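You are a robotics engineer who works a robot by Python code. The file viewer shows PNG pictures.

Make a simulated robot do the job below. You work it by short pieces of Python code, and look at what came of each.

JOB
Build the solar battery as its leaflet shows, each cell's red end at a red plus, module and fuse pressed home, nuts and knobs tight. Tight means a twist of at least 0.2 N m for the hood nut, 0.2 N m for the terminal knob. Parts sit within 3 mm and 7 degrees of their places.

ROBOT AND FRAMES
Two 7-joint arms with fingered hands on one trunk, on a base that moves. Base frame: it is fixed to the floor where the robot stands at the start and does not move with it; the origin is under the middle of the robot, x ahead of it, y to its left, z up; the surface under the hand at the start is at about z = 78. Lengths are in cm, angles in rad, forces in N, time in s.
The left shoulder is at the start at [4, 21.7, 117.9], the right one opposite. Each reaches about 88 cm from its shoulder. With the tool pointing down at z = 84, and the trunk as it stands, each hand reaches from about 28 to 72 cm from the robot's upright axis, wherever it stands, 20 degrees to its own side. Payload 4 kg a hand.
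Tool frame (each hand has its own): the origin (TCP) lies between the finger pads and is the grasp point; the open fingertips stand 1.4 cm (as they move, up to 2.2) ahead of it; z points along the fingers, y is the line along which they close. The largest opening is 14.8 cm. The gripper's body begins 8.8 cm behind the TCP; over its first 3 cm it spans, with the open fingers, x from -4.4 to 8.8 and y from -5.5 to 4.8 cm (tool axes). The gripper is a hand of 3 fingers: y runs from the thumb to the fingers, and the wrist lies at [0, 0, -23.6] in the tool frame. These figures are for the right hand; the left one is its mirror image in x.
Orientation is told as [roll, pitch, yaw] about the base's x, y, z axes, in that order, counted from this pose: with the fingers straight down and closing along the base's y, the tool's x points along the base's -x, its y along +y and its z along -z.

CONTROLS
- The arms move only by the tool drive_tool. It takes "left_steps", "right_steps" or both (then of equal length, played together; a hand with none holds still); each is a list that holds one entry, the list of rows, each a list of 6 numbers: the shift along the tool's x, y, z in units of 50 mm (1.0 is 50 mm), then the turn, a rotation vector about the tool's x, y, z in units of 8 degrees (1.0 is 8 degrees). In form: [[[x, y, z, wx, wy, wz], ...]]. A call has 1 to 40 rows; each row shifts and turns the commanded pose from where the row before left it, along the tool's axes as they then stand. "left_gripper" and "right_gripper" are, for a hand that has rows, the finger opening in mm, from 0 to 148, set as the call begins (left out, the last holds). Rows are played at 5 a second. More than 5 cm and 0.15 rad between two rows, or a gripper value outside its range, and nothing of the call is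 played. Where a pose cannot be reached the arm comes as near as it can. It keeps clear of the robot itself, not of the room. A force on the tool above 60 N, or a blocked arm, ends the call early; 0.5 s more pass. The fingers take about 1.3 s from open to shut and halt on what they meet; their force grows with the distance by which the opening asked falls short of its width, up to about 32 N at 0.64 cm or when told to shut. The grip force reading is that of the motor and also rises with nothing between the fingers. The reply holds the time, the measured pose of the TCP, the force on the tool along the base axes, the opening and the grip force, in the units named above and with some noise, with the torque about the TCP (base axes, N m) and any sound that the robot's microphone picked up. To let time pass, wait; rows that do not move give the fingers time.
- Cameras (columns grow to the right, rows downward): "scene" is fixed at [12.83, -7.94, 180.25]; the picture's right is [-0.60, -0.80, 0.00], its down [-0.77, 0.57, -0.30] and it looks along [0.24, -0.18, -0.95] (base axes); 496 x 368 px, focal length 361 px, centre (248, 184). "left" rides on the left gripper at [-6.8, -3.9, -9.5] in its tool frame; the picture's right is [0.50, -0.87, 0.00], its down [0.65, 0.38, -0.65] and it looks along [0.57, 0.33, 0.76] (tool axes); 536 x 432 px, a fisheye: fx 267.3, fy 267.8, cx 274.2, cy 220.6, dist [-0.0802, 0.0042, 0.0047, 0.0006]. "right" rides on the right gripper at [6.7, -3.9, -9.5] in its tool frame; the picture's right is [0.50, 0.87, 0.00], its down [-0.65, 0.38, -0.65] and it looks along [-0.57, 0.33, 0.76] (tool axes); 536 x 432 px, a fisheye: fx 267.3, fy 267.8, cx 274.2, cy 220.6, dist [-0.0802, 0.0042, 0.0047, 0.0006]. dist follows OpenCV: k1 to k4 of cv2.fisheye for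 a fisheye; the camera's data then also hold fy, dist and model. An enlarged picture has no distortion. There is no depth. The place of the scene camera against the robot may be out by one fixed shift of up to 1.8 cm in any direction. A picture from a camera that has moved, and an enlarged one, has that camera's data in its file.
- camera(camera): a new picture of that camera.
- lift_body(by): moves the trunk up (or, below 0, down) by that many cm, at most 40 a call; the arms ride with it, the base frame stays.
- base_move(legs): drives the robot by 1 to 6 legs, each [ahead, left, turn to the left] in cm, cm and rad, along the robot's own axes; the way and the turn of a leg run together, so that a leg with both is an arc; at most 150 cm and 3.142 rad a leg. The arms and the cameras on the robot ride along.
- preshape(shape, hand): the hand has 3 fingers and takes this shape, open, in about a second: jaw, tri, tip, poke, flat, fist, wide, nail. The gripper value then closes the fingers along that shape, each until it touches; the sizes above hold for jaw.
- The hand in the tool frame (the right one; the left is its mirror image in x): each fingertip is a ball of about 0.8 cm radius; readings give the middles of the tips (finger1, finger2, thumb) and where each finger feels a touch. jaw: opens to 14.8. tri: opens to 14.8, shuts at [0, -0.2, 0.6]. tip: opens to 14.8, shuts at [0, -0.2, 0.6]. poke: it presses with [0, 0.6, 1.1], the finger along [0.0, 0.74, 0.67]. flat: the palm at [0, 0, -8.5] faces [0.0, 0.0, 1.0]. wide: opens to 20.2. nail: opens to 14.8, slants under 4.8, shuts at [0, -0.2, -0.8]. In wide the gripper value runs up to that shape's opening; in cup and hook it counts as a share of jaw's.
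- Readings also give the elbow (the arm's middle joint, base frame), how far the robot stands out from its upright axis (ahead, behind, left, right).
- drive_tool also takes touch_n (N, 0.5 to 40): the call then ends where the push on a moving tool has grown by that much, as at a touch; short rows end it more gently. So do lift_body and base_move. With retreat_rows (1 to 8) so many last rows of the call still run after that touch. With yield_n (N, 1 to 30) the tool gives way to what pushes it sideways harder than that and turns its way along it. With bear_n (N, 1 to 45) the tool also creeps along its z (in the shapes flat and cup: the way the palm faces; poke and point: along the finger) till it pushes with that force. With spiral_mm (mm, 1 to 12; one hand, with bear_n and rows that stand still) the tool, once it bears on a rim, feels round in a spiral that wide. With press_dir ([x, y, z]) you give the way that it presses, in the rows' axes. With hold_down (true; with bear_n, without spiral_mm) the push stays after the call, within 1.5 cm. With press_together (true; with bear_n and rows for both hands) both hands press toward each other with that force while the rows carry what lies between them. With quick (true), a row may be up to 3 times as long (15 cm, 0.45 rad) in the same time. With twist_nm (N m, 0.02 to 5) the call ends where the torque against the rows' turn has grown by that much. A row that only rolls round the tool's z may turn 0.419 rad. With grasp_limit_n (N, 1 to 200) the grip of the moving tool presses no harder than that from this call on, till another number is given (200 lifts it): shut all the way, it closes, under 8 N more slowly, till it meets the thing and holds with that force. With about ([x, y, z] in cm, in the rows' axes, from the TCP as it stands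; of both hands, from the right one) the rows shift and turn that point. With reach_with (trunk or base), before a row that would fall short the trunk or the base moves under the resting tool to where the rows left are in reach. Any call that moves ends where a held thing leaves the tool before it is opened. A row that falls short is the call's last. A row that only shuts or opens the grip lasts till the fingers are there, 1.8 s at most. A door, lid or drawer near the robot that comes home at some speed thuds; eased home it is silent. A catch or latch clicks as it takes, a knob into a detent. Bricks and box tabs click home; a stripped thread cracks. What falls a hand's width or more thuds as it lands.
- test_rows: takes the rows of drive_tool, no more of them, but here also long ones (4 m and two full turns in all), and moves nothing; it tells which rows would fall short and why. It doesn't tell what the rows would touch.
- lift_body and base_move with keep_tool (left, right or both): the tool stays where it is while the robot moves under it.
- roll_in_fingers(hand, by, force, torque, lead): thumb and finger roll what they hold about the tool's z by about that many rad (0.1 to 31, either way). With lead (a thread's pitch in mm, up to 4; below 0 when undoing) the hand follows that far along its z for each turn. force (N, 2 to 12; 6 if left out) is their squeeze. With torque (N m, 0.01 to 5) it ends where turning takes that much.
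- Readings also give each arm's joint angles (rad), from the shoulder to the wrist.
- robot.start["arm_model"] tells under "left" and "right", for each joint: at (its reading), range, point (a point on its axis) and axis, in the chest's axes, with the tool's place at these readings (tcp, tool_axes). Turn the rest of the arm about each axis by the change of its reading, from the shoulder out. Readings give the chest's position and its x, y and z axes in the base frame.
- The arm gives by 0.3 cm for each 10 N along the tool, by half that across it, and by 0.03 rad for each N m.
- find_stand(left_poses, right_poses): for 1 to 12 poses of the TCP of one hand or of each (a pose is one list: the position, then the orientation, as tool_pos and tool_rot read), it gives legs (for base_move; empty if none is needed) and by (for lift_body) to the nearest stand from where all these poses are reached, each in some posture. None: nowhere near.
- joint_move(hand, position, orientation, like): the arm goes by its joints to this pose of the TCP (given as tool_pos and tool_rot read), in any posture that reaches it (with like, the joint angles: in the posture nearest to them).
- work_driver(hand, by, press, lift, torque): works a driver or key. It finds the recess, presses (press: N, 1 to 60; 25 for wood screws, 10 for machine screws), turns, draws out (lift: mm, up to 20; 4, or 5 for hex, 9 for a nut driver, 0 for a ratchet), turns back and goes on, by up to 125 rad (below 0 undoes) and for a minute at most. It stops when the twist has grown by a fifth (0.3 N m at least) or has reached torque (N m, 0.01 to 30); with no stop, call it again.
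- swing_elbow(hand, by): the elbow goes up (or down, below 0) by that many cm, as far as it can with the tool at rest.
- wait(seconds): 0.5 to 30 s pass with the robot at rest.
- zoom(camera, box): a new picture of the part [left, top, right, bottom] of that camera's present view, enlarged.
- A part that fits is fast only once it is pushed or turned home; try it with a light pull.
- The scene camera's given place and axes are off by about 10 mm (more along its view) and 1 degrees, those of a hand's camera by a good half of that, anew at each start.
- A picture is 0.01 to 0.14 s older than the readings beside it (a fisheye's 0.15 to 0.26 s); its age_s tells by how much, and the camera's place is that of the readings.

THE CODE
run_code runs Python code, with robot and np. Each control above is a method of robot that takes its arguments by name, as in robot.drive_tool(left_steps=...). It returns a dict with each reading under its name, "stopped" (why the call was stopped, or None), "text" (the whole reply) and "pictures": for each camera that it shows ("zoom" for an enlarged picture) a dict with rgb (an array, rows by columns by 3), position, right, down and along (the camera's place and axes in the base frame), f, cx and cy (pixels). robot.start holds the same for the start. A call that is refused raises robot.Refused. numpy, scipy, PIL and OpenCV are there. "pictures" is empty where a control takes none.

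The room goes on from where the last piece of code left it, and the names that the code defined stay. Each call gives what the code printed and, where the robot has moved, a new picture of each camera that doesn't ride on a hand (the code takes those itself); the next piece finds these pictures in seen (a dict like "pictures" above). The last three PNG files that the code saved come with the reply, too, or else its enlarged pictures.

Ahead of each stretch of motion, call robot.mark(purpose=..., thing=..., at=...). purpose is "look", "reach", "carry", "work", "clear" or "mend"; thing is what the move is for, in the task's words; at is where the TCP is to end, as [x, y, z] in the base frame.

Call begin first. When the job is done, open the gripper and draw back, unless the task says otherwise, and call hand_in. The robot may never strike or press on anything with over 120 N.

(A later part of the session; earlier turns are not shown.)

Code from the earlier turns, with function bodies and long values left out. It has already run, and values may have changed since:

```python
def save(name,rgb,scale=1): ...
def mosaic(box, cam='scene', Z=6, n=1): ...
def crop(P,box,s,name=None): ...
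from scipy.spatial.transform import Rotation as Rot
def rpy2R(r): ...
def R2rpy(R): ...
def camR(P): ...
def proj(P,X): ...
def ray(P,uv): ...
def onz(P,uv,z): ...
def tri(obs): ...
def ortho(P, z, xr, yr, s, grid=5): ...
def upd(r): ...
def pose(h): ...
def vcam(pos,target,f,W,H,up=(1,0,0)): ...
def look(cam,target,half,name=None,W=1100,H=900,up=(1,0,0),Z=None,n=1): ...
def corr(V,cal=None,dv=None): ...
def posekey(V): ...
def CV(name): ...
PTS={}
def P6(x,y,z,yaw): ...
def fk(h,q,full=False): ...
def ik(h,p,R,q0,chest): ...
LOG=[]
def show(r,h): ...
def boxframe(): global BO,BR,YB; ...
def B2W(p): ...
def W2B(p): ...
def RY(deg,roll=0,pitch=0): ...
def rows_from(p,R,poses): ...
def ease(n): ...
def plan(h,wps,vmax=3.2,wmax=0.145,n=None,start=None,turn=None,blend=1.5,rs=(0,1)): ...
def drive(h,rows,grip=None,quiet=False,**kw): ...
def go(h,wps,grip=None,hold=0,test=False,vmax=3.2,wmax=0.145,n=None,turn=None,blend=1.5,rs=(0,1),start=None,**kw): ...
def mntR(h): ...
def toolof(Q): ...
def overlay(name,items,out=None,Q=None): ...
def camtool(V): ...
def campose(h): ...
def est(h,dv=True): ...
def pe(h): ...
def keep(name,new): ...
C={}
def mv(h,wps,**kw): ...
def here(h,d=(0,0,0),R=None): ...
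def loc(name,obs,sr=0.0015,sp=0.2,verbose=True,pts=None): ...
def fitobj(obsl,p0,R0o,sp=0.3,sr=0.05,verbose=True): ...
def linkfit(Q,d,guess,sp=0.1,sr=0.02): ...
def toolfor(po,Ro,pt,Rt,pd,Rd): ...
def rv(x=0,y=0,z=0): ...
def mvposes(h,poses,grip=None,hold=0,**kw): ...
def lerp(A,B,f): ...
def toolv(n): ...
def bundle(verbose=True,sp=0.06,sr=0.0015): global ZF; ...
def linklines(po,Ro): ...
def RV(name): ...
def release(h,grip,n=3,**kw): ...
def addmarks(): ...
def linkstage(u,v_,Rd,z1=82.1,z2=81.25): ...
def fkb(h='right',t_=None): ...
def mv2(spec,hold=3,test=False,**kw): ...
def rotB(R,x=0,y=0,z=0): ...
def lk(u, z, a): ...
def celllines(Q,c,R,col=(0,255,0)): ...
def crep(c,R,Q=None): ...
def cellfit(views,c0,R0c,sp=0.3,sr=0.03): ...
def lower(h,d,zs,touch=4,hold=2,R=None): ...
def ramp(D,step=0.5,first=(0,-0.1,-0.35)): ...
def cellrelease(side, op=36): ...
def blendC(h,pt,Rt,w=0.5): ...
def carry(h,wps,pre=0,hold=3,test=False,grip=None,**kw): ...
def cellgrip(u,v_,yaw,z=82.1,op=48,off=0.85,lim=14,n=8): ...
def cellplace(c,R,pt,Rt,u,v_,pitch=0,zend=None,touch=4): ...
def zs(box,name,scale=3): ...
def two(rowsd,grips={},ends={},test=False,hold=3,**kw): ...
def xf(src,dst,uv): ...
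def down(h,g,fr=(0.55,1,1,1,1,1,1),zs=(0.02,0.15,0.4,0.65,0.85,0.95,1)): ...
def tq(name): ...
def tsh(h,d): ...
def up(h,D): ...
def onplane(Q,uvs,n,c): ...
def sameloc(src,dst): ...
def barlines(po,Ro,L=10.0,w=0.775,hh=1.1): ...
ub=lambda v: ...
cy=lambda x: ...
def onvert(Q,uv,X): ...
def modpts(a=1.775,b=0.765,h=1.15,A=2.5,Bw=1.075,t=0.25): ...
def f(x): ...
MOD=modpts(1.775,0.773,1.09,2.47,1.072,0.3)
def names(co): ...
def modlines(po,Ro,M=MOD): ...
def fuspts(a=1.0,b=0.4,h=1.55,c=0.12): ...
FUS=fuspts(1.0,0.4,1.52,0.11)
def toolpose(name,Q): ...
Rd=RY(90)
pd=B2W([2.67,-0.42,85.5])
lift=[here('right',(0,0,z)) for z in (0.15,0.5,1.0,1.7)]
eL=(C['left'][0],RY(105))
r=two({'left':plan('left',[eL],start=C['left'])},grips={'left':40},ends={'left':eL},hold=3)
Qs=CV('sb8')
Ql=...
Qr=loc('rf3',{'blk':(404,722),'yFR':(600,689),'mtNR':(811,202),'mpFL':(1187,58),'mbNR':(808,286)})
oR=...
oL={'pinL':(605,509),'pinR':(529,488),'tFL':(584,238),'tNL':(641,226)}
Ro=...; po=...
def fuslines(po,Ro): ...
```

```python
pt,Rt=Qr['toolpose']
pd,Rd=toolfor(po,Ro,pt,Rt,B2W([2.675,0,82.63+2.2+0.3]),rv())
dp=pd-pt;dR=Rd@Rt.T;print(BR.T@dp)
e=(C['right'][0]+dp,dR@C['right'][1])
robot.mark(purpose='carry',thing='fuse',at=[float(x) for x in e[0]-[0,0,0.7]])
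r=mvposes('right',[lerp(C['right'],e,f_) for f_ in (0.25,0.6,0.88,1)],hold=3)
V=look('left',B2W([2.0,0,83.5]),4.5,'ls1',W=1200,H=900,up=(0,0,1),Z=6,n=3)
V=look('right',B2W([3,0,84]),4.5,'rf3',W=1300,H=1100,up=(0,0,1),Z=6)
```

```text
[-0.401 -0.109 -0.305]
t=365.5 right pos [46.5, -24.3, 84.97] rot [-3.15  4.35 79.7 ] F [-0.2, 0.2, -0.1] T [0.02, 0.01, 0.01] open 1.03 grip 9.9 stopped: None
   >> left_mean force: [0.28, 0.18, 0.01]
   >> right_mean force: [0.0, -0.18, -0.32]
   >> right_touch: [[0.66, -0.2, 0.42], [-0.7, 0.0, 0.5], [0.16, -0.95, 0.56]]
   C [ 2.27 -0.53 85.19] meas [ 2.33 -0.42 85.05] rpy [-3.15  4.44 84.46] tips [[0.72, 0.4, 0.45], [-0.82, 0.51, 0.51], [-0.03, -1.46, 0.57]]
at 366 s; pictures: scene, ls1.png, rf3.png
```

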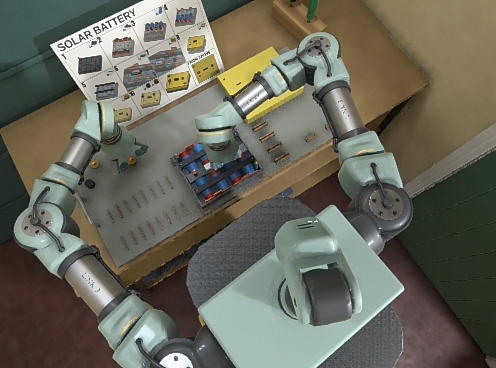

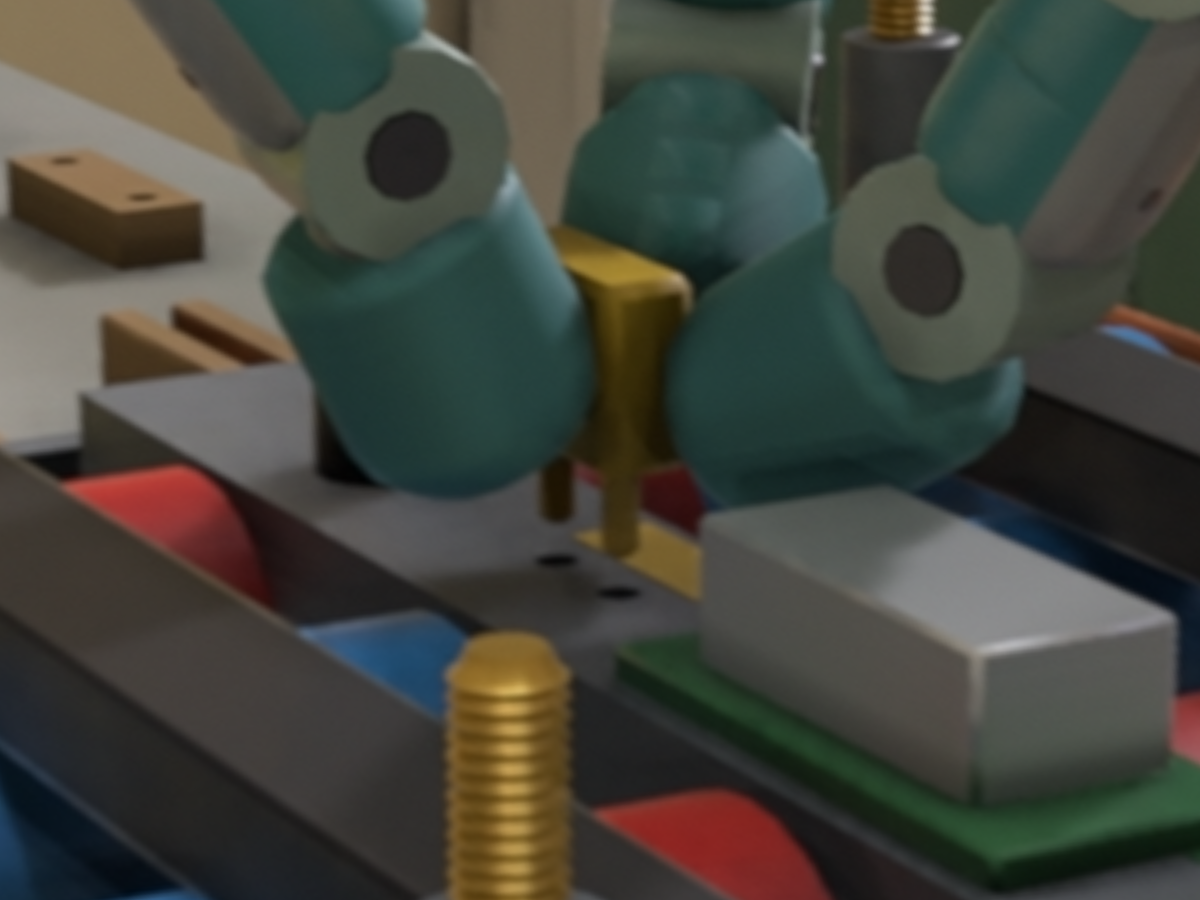

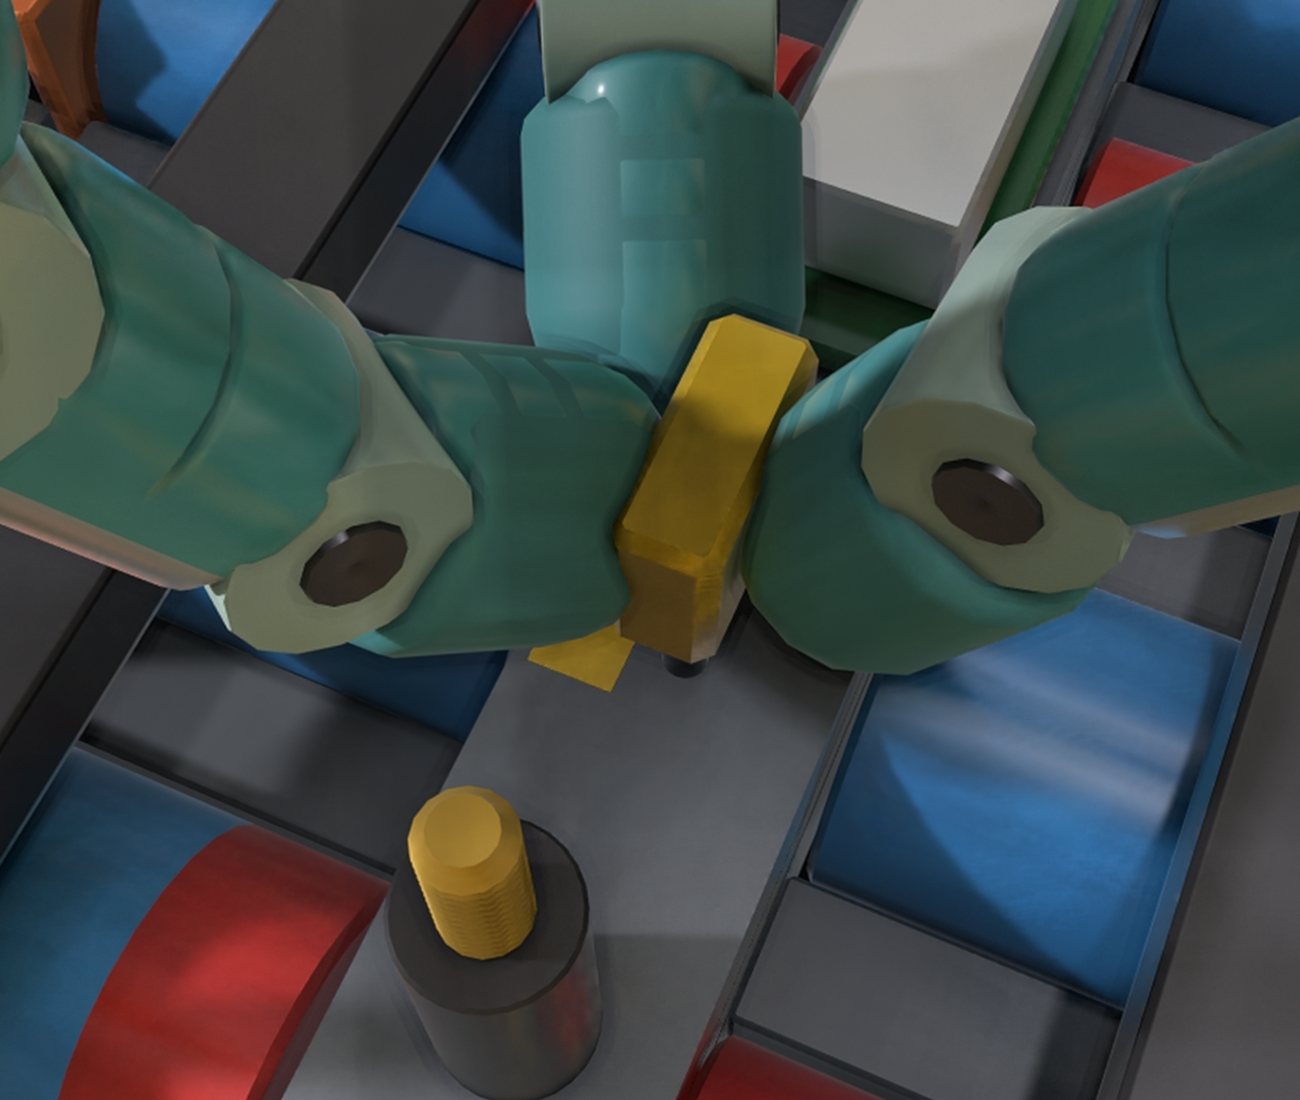

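```python
Ql=loc('ls1',{'f1':(619,593),'f2':(555,560),'gFL':(508,647),'mtFL':(977,655),'mtNL':(1177,614),'mtNR':(889,485),'mtFR':(702,519),'yFR':(575,537)},sr=0.003)
Qr=loc('rf3',{'blk':(463,830),'yFR':(611,692),'yNR':(528,659),'f2':(686,657),'mtFR':(958,230)})
oR={'tNL':(733,314),'tFL':(807,340),'tFR':(704,557),'tNR':(624,524),'XFR':(691,655),'YFR':(718,650),'XNR':(620,630),'yFL':(819,360)}
oL={'pinL':(621,551),'pinR':(557,517),'tFL':(618,286),'tNL':(680,274)}
po,Ro=fitobj([(Qr,FUS[k],uv) for k,uv in oR.items()]+[(Ql,FUS[k],uv) for k,uv in oL.items()],B2W([2.67,0,85.1]),rv(),sr=0.2)
print(W2B(po),np.degrees(Rot.from_matrix(BR.T@Ro).as_rotvec()),[np.round(W2B(po+Ro@FUS[k]),3) for k in('pinL','pinR')],W2B(PTS['f1']),W2B(PTS['f2']))
```

```text
loc ls1 d [-0.138  0.005  0.155] [-0.051  0.092 -0.009] res {'f1': [1.7, 0.4], 'f2': [3.7, 1.2], 'gFL': [0.3, 2.5], 'mtFL': [1.0, -3.7], 'mtNL': [-0.5, 1.1], 'mtNR': [-0.7, 0.7], 'mtFR': [-0.8, -2.9], 'yFR': [-4.7, 0.1]} 
  tool box [-21.17  14.65  84.26] rpy [  0.17  -0.26 105.22]
loc rf3 d [-0.201  0.018  0.101] [-0.003  0.026  0.005] res {'blk': [4.0, -0.1], 'yFR': [-0.2, 2.3], 'yNR': [-3.3, -0.8], 'f2': [-1.3, -2.0], 'mtFR': [1.5, 0.4]} 
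  tool box [ 2.37 -0.59 85.19] rpy [-3.13  4.53 84.48]
fit res [-4.9 -1.   0.3  0.9  1.3 -2.5 -1.9 -1.3  4.4  5.7 -2.1  3.3 -0.1  1.   2.3 -4.6  0.6 -0.3  2.9  1.5 -6.2 -1.4  0.1  1.3] sd [0.005 0.006 0.006 0.32  0.305 0.306]
[ 2.66  -0.014 85.175] [-0.06  -0.145 -0.061] [array([ 2.17 , -0.016, 82.973]), array([ 3.16 , -0.017, 82.976])] [ 2.176 -0.009 82.633] [ 3.172 -0.009 82.627]
at 366 s; pictures: none, as the robot has not moved
```

```python
r=mvposes('right',[here('right',(0.005,0.005,z)) for z in (-0.1,-0.25,-0.4,-0.55,-0.7,-0.85,-1.0)],hold=3,touch_n=6)
V=look('left',B2W([2.0,0,83.5]),4.5,'ls1',W=1200,H=900,up=(0,0,1),Z=6,n=3)
V=look('right',B2W([3,0,84]),4.5,'rf3',W=1300,H=1100,up=(0,0,1),Z=6)
```

```text
t=367.7 right pos [46.56, -24.36, 84.25] rot [-3.15  4.35 79.7 ] F [-0.3, 0.3, 0.7] T [0.0, -0.01, 0.0] open 1.03 grip 9.6 stopped: stopped in row 8 (right hand): the force on the tool changed by as much as was asked; the commanded pose now lies on the row's line, as far along as the tool got
   >> right_touch: [[0.64, -0.24, 0.47], [-0.72, 0.02, 0.44], [0.05, -0.96, 0.62]]
   C [ 2.25 -0.46 84.39] meas [ 2.25 -0.46 84.39] rpy [-3.17  4.35 84.41] tips [[0.71, 0.34, 0.42], [-0.82, 0.51, 0.51], [-0.03, -1.46, 0.57]]
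at 368 s; pictures: scene, ls1.png, rf3.png
```

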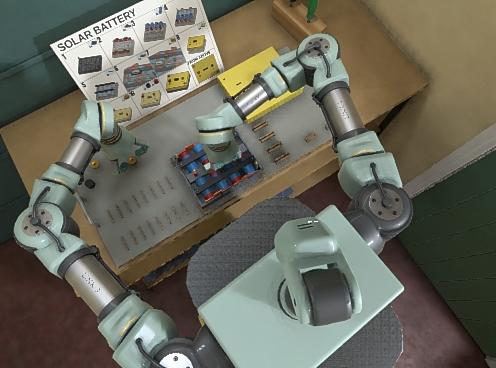

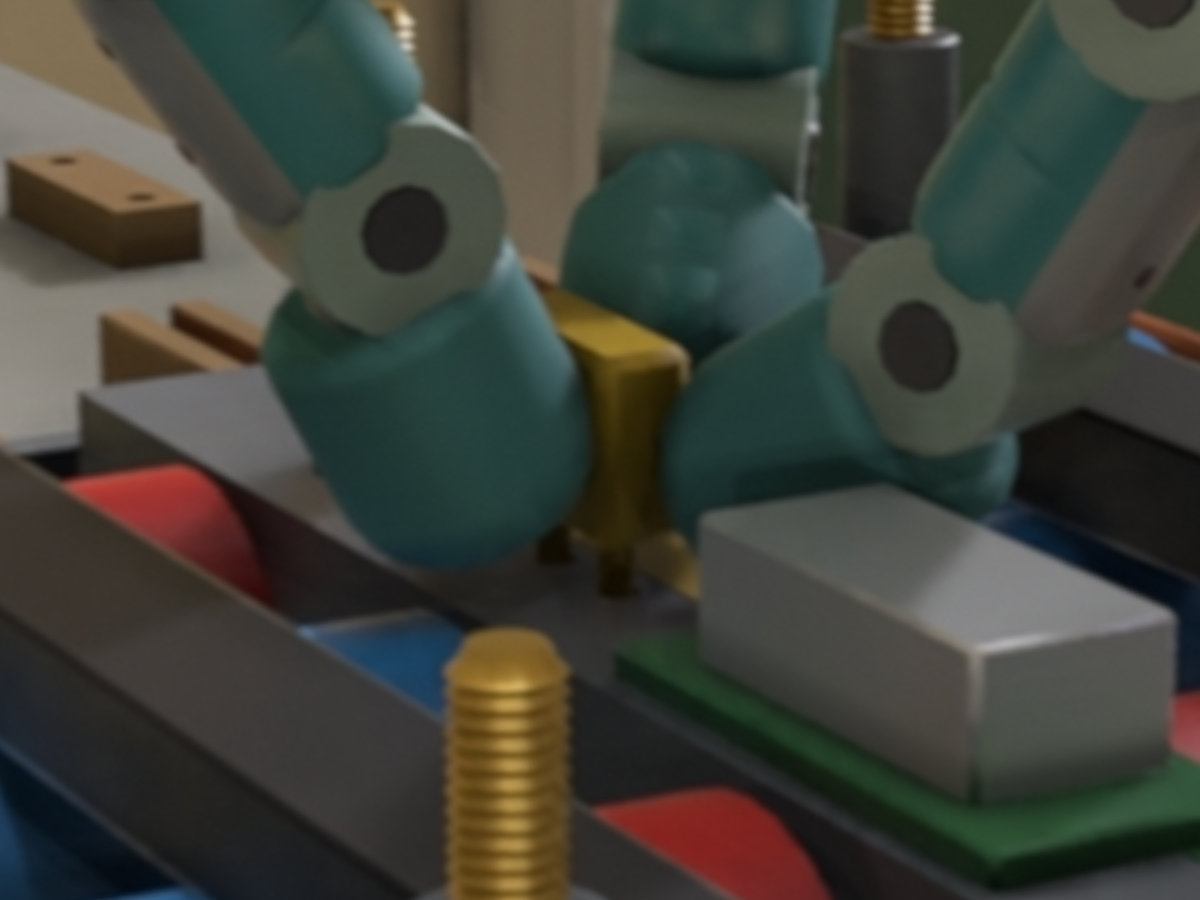

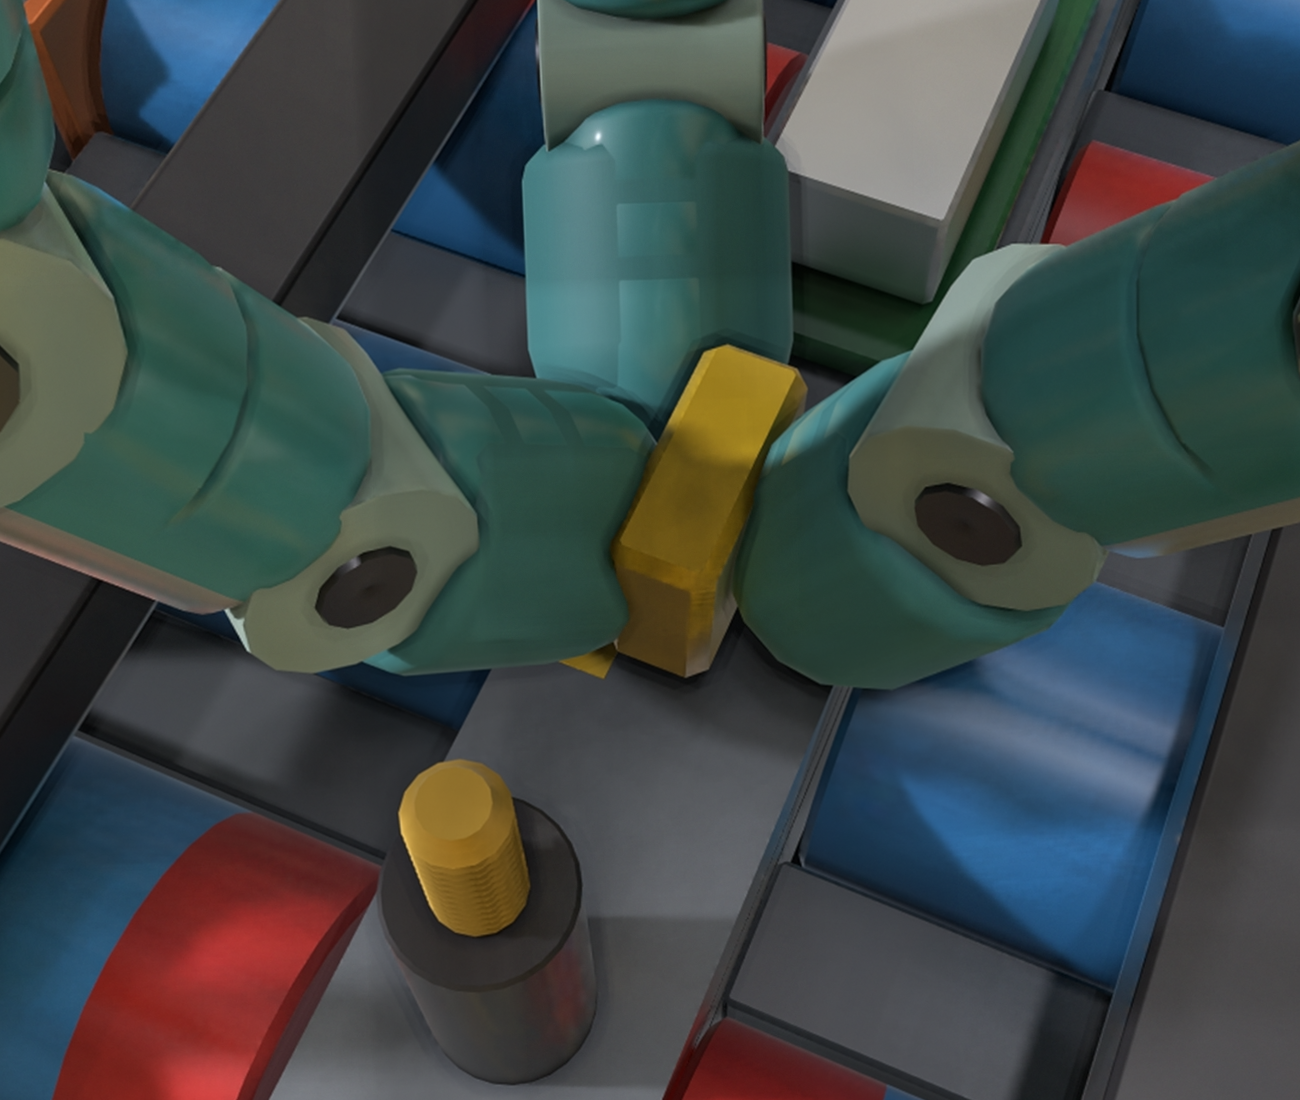

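```python
robot.mark(purpose='work',thing='fuse',at=[float(x) for x in here('right',(0,0,-0.4))[0]])
r=mvposes('right',[here('right',(0,0,z)) for z in (-0.05,-0.2,-0.38,-0.56,-0.74,-0.92,-1.1,-1.25)],grip=0,hold=2,touch_n=22,grasp_limit_n=16)
V=look('left',B2W([2.0,0,83.5]),4.5,'ls1',W=1200,H=900,up=(0,0,1),Z=6,n=3)
V=look('right',B2W([3,0,84]),4.5,'rf3',W=1300,H=1100,up=(0,0,1),Z=6)
```

```text
t=370.1 right pos [46.65, -24.33, 83.96] rot [-3.55  4.13 79.58] F [0.2, -0.1, 18.2] T [0.03, -0.15, -0.07] open 1.11 grip 16.1 stopped: None
   >> left_mean force: [-0.02, 0.1, 0.26]
   >> right_mean force: [-0.1, -0.06, 18.54]
   >> right_touch: [[0.31, 0.08, 0.41], [-0.52, 0.35, 0.71], [-0.09, -0.99, 0.81]]
   C [ 2.25 -0.46 83.14] meas [ 2.22 -0.43 84.02] rpy [-3.59  4.09 84.39] tips [[0.59, 0.53, 0.28], [-0.66, 0.6, 0.48], [-0.04, -1.35, 0.42]]
at 370 s; pictures: scene, ls1.png, rf3.png
```

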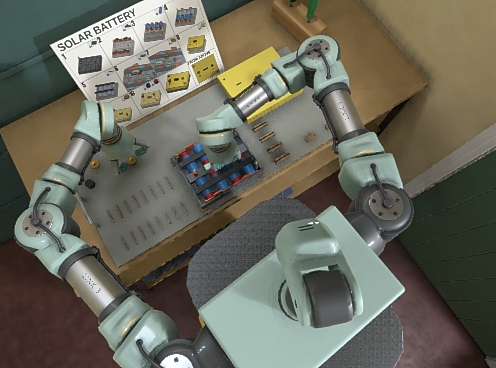

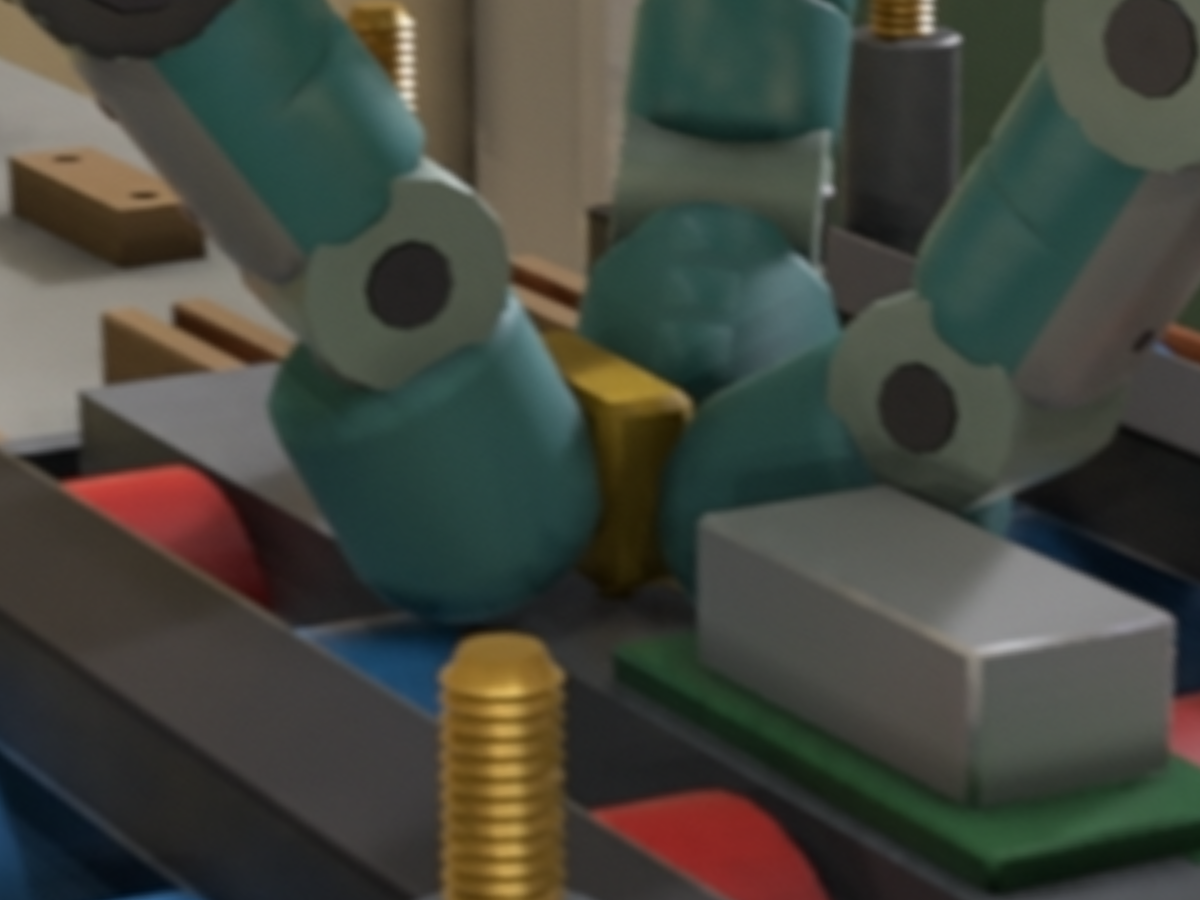

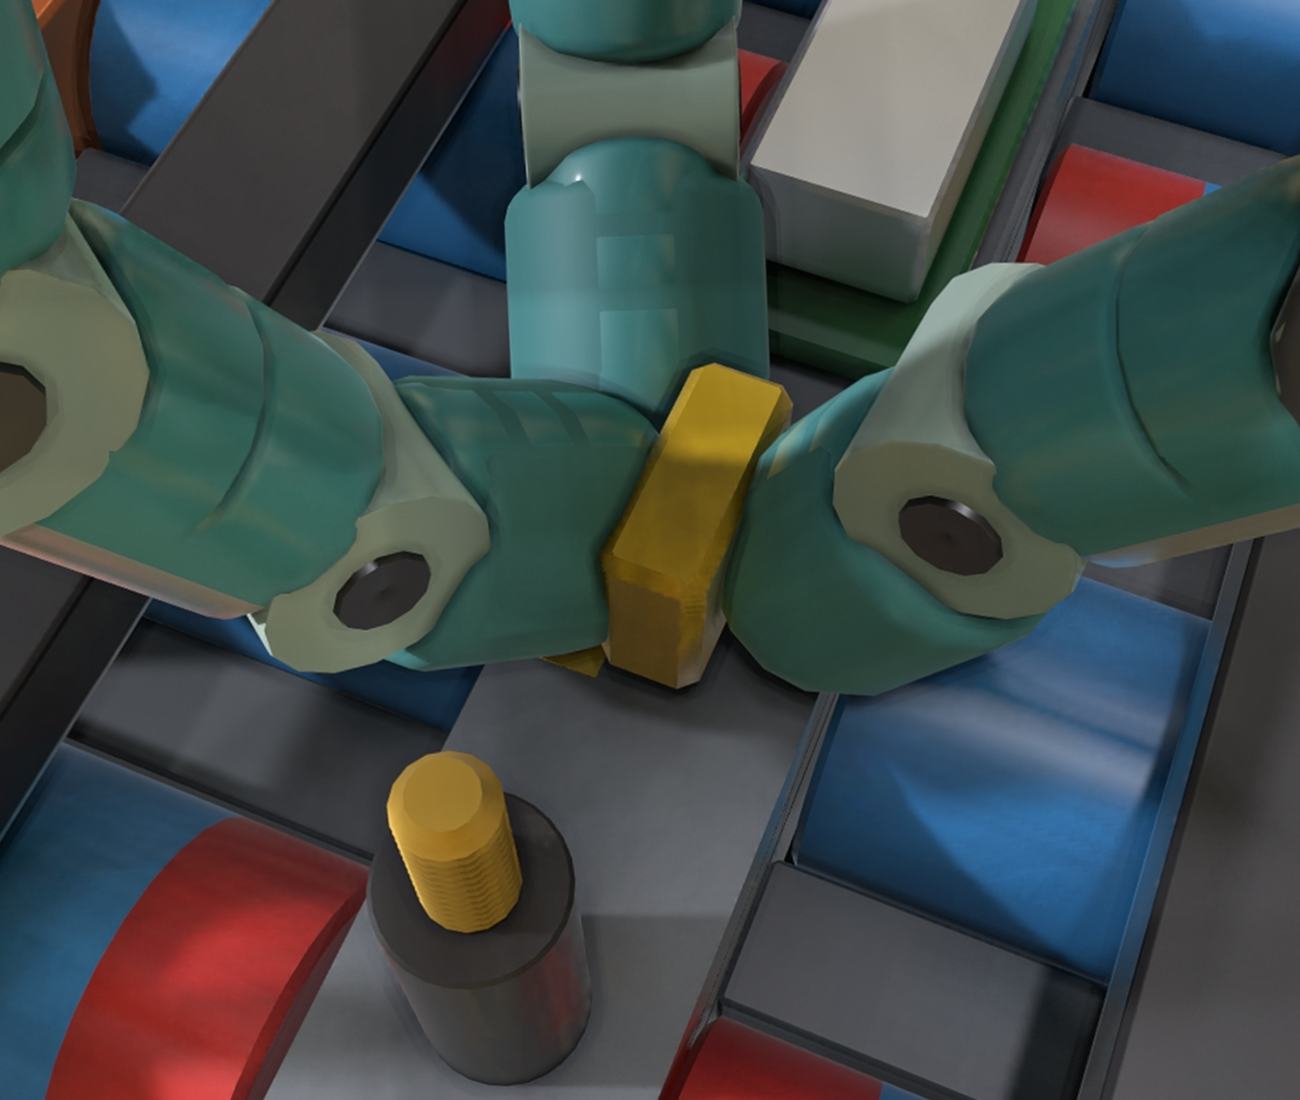

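```python
Ql=loc('ls1',{'gFL':(502,648),'mtFL':(974,656),'mtNL':(1176,615),'mtNR':(888,486),'mtFR':(699,519)},sr=0.003)
Qr=loc('rf3',{'blk':(443,796),'yFR':(597,678),'mtFR':(928,220),'mtNR':(750,166),'mbFR':(913,304)})
oR={'tNL':(712,364),'tFL':(783,386),'tFR':(687,580),'tNR':(610,557),'XFR':(675,681),'YFR':(702,677),'XNR':(608,662),'yFL':(794,406)}
oL={'tFL':(619,406),'tNL':(682,394)}
po,Ro=fitobj([(Qr,FUS[k],uv) for k,uv in oR.items()]+[(Ql,FUS[k],uv) for k,uv in oL.items()],B2W([2.67,0,84.2]),rv(),sr=0.2)
print(W2B(po),np.degrees(Rot.from_matrix(BR.T@Ro).as_rotvec()))
print(LOG[-1][-300:])
```

```text
loc ls1 d [-0.151  0.     0.134] [-0.104  0.092 -0.018] res {'gFL': [0.3, 2.5], 'mtFL': [1.7, -3.3], 'mtNL': [-1.3, 1.4], 'mtNR': [-0.9, 1.1], 'mtFR': [0.7, -1.6]} 
  tool box [-21.17  14.59  84.25] rpy [  0.17  -0.18 105.2 ]
loc rf3 d [-0.042 -0.091  0.063] [-0.013  0.012  0.015] res {'blk': [3.7, -2.2], 'yFR': [-1.9, 2.6], 'mtFR': [2.0, -0.1], 'mtNR': [-2.6, -1.6], 'mbFR': [-0.2, 0.8]} 
  tool box [ 2.3  -0.5  84.11] rpy [-3.61  4.06 84.46]
fit res [-3.6 -2.8 -1.   0.8  0.7  3.9 -0.1 -2.4  3.8  4.6 -4.1  1.7  0.1 -3.9  1.  -5.7 -5.1 -0.1  0.6  1.8] sd [0.005 0.007 0.013 0.693 0.501 0.351]
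[ 2.588 -0.012 84.28 ] [-0.291 -0.362 -0.897]
ts allow a turn about the tool's z of: [2.269, -4.538]
trunk travel left (down, up): [-35.0, 15.5]
robot x, y, heading: [4.0, -12.69, 0.009]
stands out: [66.9, 27.6, 36.9, 43.5]
chest position: [4.92, -12.7, 117.78]
chest axes: [[1.0, 0.0045, -0.0036], [-0.0045, 1.0, -0.0002], [0.0036, 0.0002, 1.0]]
at 370 s; pictures: none, as the robot has not moved
```

```python
r=mvposes('right',[here('right',(0,0,z)) for z in (0.5,0.9)])
e=(B2W([2.67,-0.35,86.25]),RY(90))
A=C['right'];poses=[A,here('right',(0,0,0.15)),here('right',(0.03,0.02,0.8))]
B_=here('right',(0.06,0.04,1.6));poses+=[B_,lerp(B_,e,0.5),lerp(B_,e,0.9),e]
r=mvposes('right',poses,grip=22)
e=(B2W([2.67,-0.22,86.2]),RY(90))
r=mvposes('right',[e]*3,grip=0,grasp_limit_n=25,hold=1)
V=look('left',B2W([2.0,0,83.5]),4.5,'ls1',W=1200,H=900,up=(0,0,1),Z=6,n=3)
V=look('right',B2W([3,0,84]),4.5,'rf3',W=1300,H=1100,up=(0,0,1),Z=6)
```

```text
t=370.8 right pos [46.62, -24.38, 84.01] rot [-3.38  4.24 79.81] F [2.4, 1.1, 1.2] T [-0.01, -0.04, 0.04] open 1.04 grip 15.8 stopped: None
   >> right_touch: [[0.18, 0.17, 0.35], [-0.42, 0.24, 0.44], [0.06, -0.88, 0.52]]
   C [ 2.25 -0.46 84.04] meas [ 2.32 -0.32 84.01] rpy [-3.35  4.28 84.53] tips [[0.59, 0.53, 0.28], [-0.64, 0.66, 0.36], [-0.04, -1.35, 0.42]]
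t=373.5 right pos [46.5, -24.94, 86.18] rot [ 0.11 -0.11 85.26] F [-0.7, -0.1, -0.3] T [-0.01, -0.01, -0.03] open 2.25 grip 0.0 stopped: None
   C [ 2.67 -0.35 86.25] meas [ 2.88 -0.45 86.26] rpy [ 0.13 -0.14 89.96] tips [[1.69, 0.85, 0.59], [-1.55, 1.05, 0.57], [0.08, -1.96, 0.62]]
t=374.8 right pos [46.73, -24.83, 86.21] rot [ 0.11 -0.11 85.26] F [0.5, 0.3, 0.4] T [-0.02, 0.0, 0.01] open 0.0 grip 24.8 stopped: None
   >> left_mean force: [-0.06, -0.13, 0.3]
   >> right_mean force: [-0.01, 0.09, 0.46]
   C [ 2.67 -0.22 86.2 ] meas [ 2.87 -0.26 86.33] rpy [ 0.1  -0.12 89.99] tips [[0.58, 0.25, 0.78], [-0.6, 0.27, 0.56], [0.01, -0.8, 0.57]]
at 375 s; pictures: scene, ls1.png, rf3.png
```

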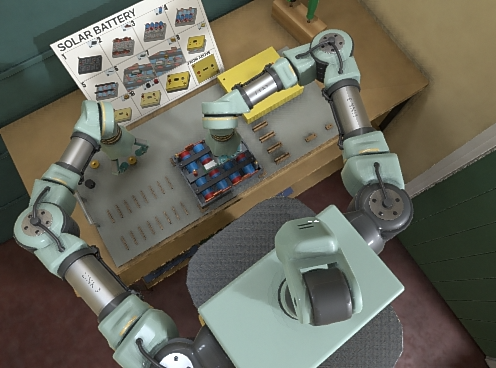

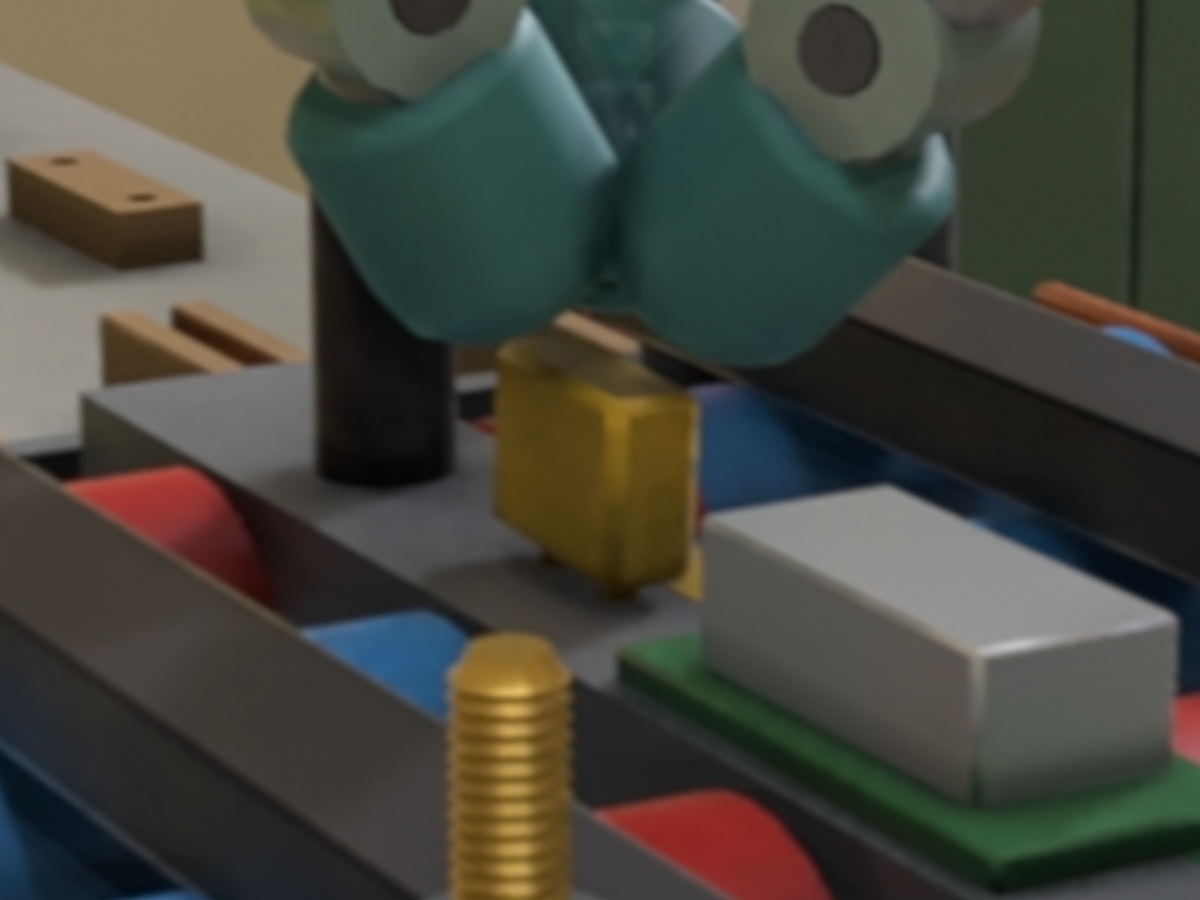

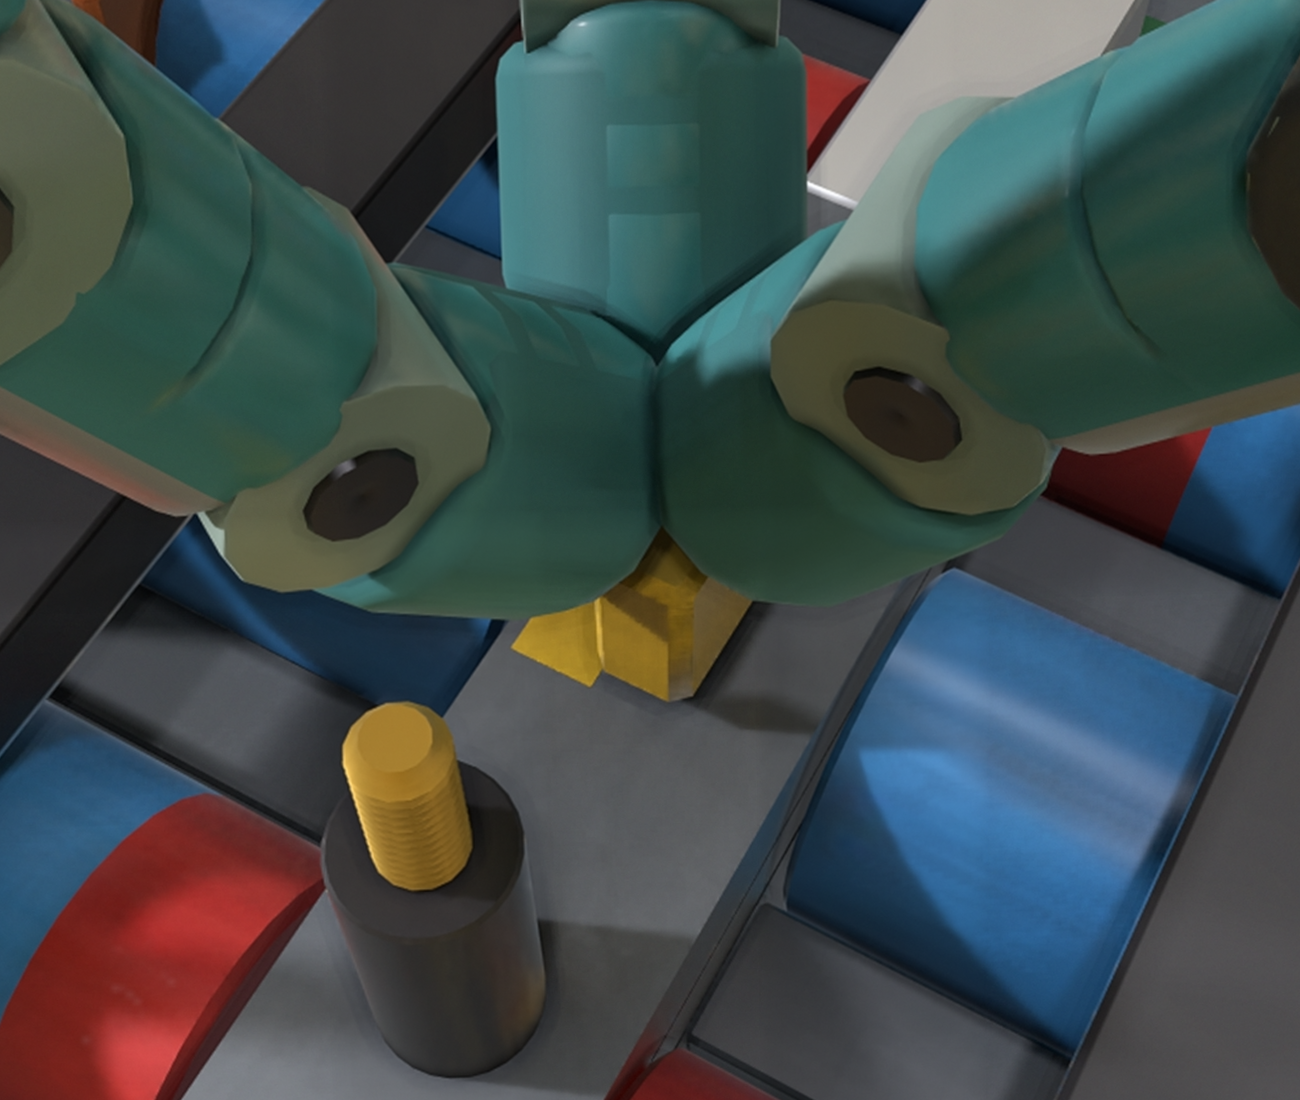

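```python
Qr=loc('rf3',{'blk':(394,740),'yFR':(591,687),'yNR':(512,648)})
blendC('right',*Qr['toolpose'],w=0.6)
p=W2B(C['right'][0])
poses=[(B2W([2.67,-0.2,z]),RY(90)) for z in (p[2]-0.15,p[2]-0.45,85.6,85.4,85.2,85.0,84.8,84.6,84.4,84.25)]
r=mvposes('right',poses,hold=2,touch_n=28)
V=look('left',B2W([2.0,0,83.5]),4.5,'ls1',W=1200,H=900,up=(0,0,1),Z=6,n=3)
V=look('right',B2W([3,0,84]),4.5,'rf3',W=1300,H=1100,up=(0,0,1),Z=6)
```

```text
loc rf3 d [-0.109  0.058 -0.039] [-0.008  0.024  0.014] res {'blk': [5.8, -0.2], 'yFR': [-0.1, 2.1], 'yNR': [-4.2, -2.0]} 
  tool box [ 2.88 -0.39 86.34] rpy [ 0.1  -0.11 90.  ]
   chain now [ 2.8  -0.32 86.28]
t=377.6 right pos [47.1, -24.64, 85.6] rot [-0.11 -0.06 85.14] F [-0.9, -0.8, 2.5] T [0.02, 0.02, 0.01] open 0.0 grip 25.3 stopped: stopped in row 11 (right hand): the force on the tool changed by as much as was asked; the commanded pose now lies on the row's line, as far along as the tool got
   >> heard: snap
   C [ 2.52  0.12 85.71] meas [ 2.52  0.12 85.71] rpy [-0.1   0.02 89.89] tips [[0.47, 0.29, 0.65], [-0.5, 0.28, 0.57], [-0.03, -0.59, 0.52]]
at 378 s; pictures: scene, ls1.png, rf3.png
```

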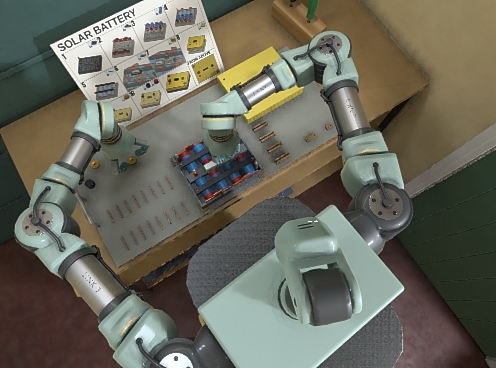

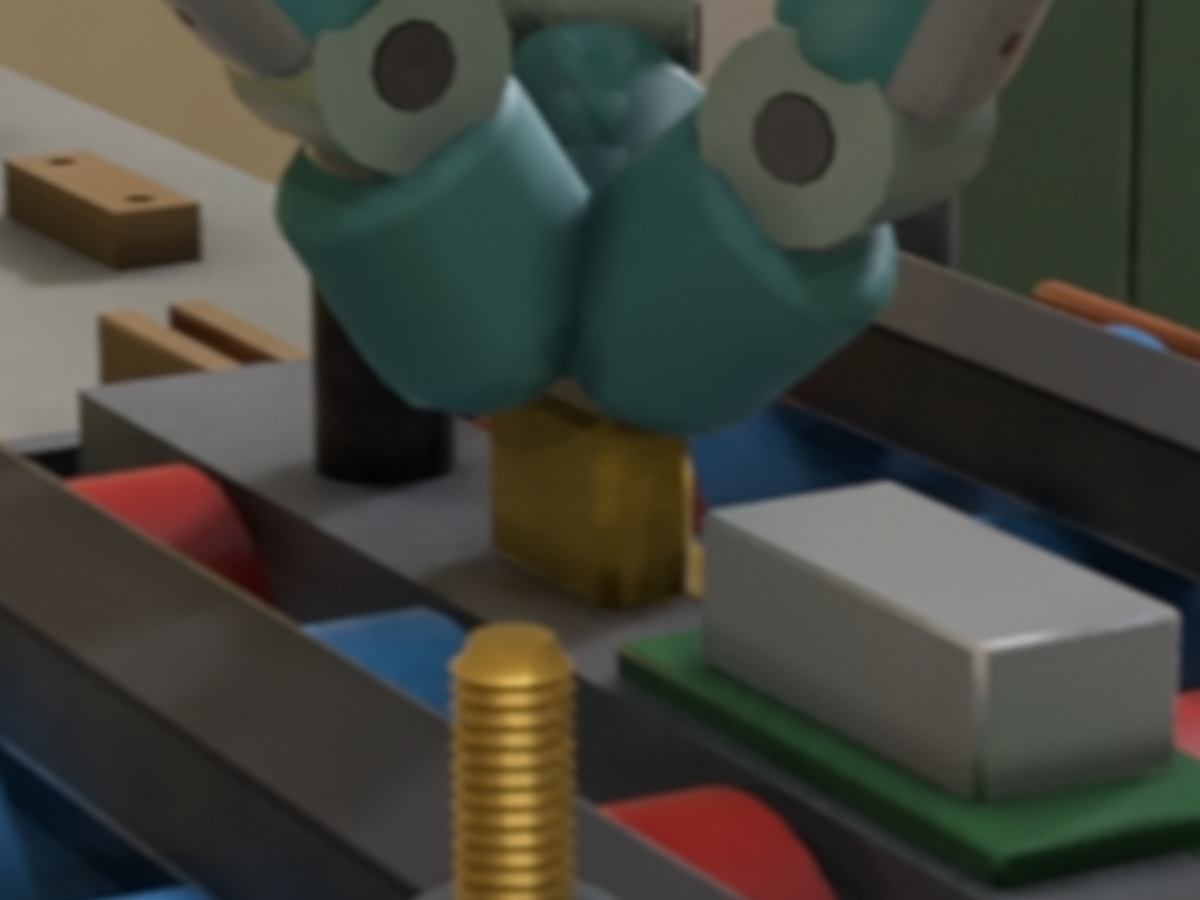

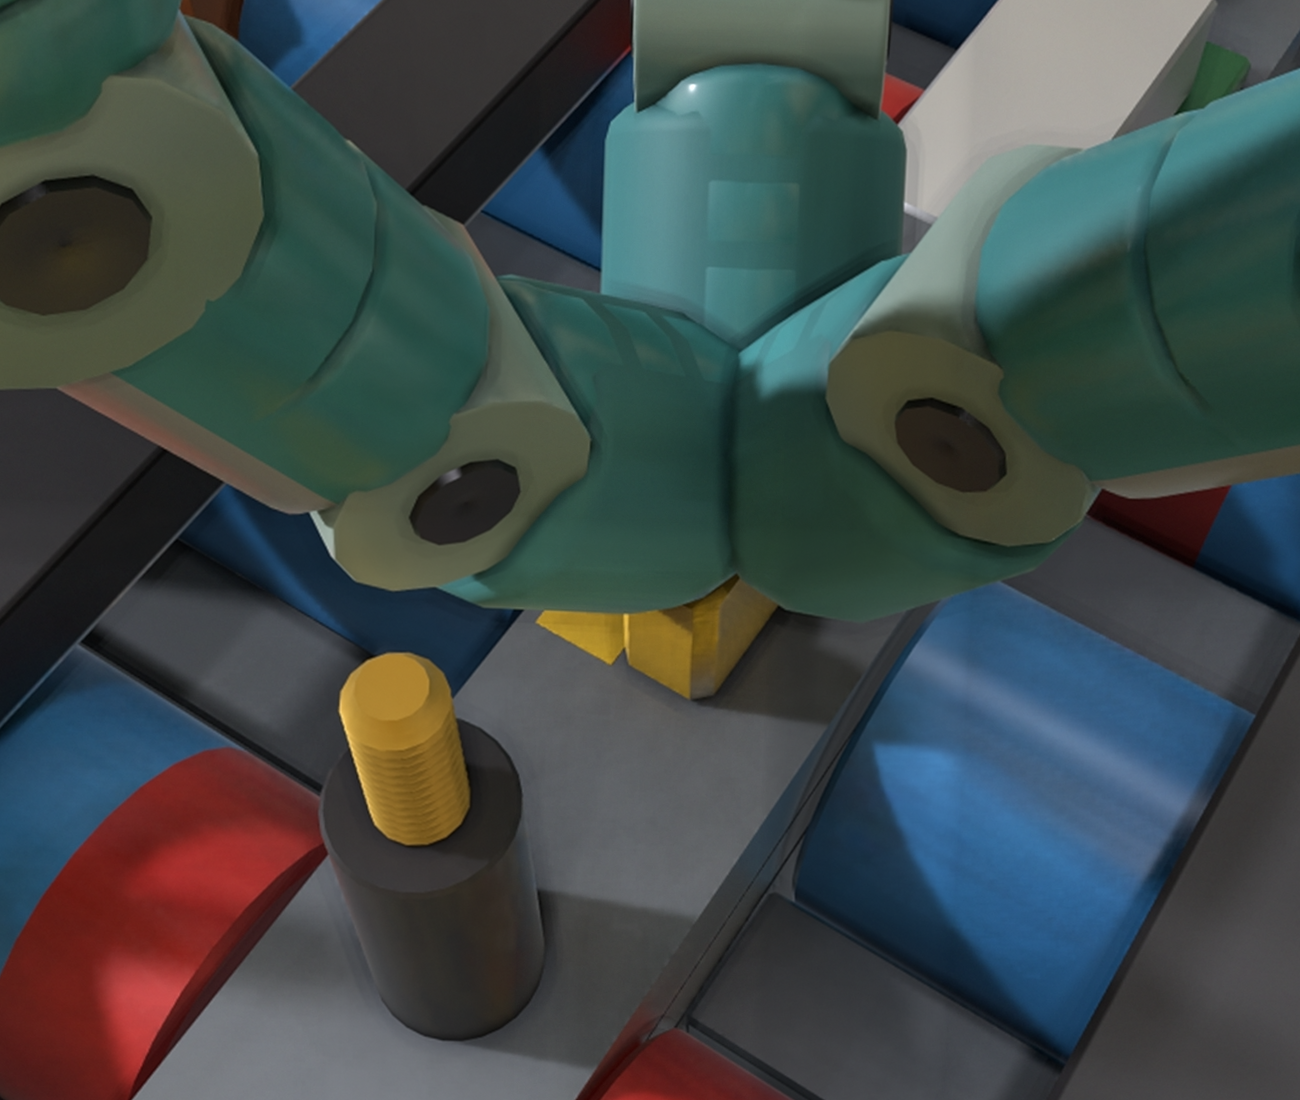

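```python
r=mvposes('right',[(B2W([2.6,v,z]),RY(90)) for v,z in ((0.05,85.95),(-0.2,86.1),(-0.4,86.05),(-0.42,85.8),(-0.42,85.3),(-0.42,84.8),(-0.42,84.4),(-0.42,84.28))],grip=25,hold=1,touch_n=6)
V=look('right',B2W([3,0,84]),4.5,'rf3',W=1300,H=1100,up=(0,0,1),Z=6)
```

```text
t=379.5 right pos [46.6, -24.72, 84.0] rot [-0.23 -0.11 85.08] F [0.0, -0.8, 3.2] T [-0.08, 0.04, -0.04] open 2.44 grip 0.0 stopped: None
   >> right_touch: [[1.89, 0.58, 1.49], -, -]
   C [ 2.6  -0.42 84.28] meas [ 2.71 -0.46 84.14] rpy [-0.23 -0.07 89.84] tips [[1.77, 1.05, 0.6], [-1.71, 1.02, 0.57], [-0.06, -2.04, 0.51]]
at 380 s; pictures: scene, rf3.png
```

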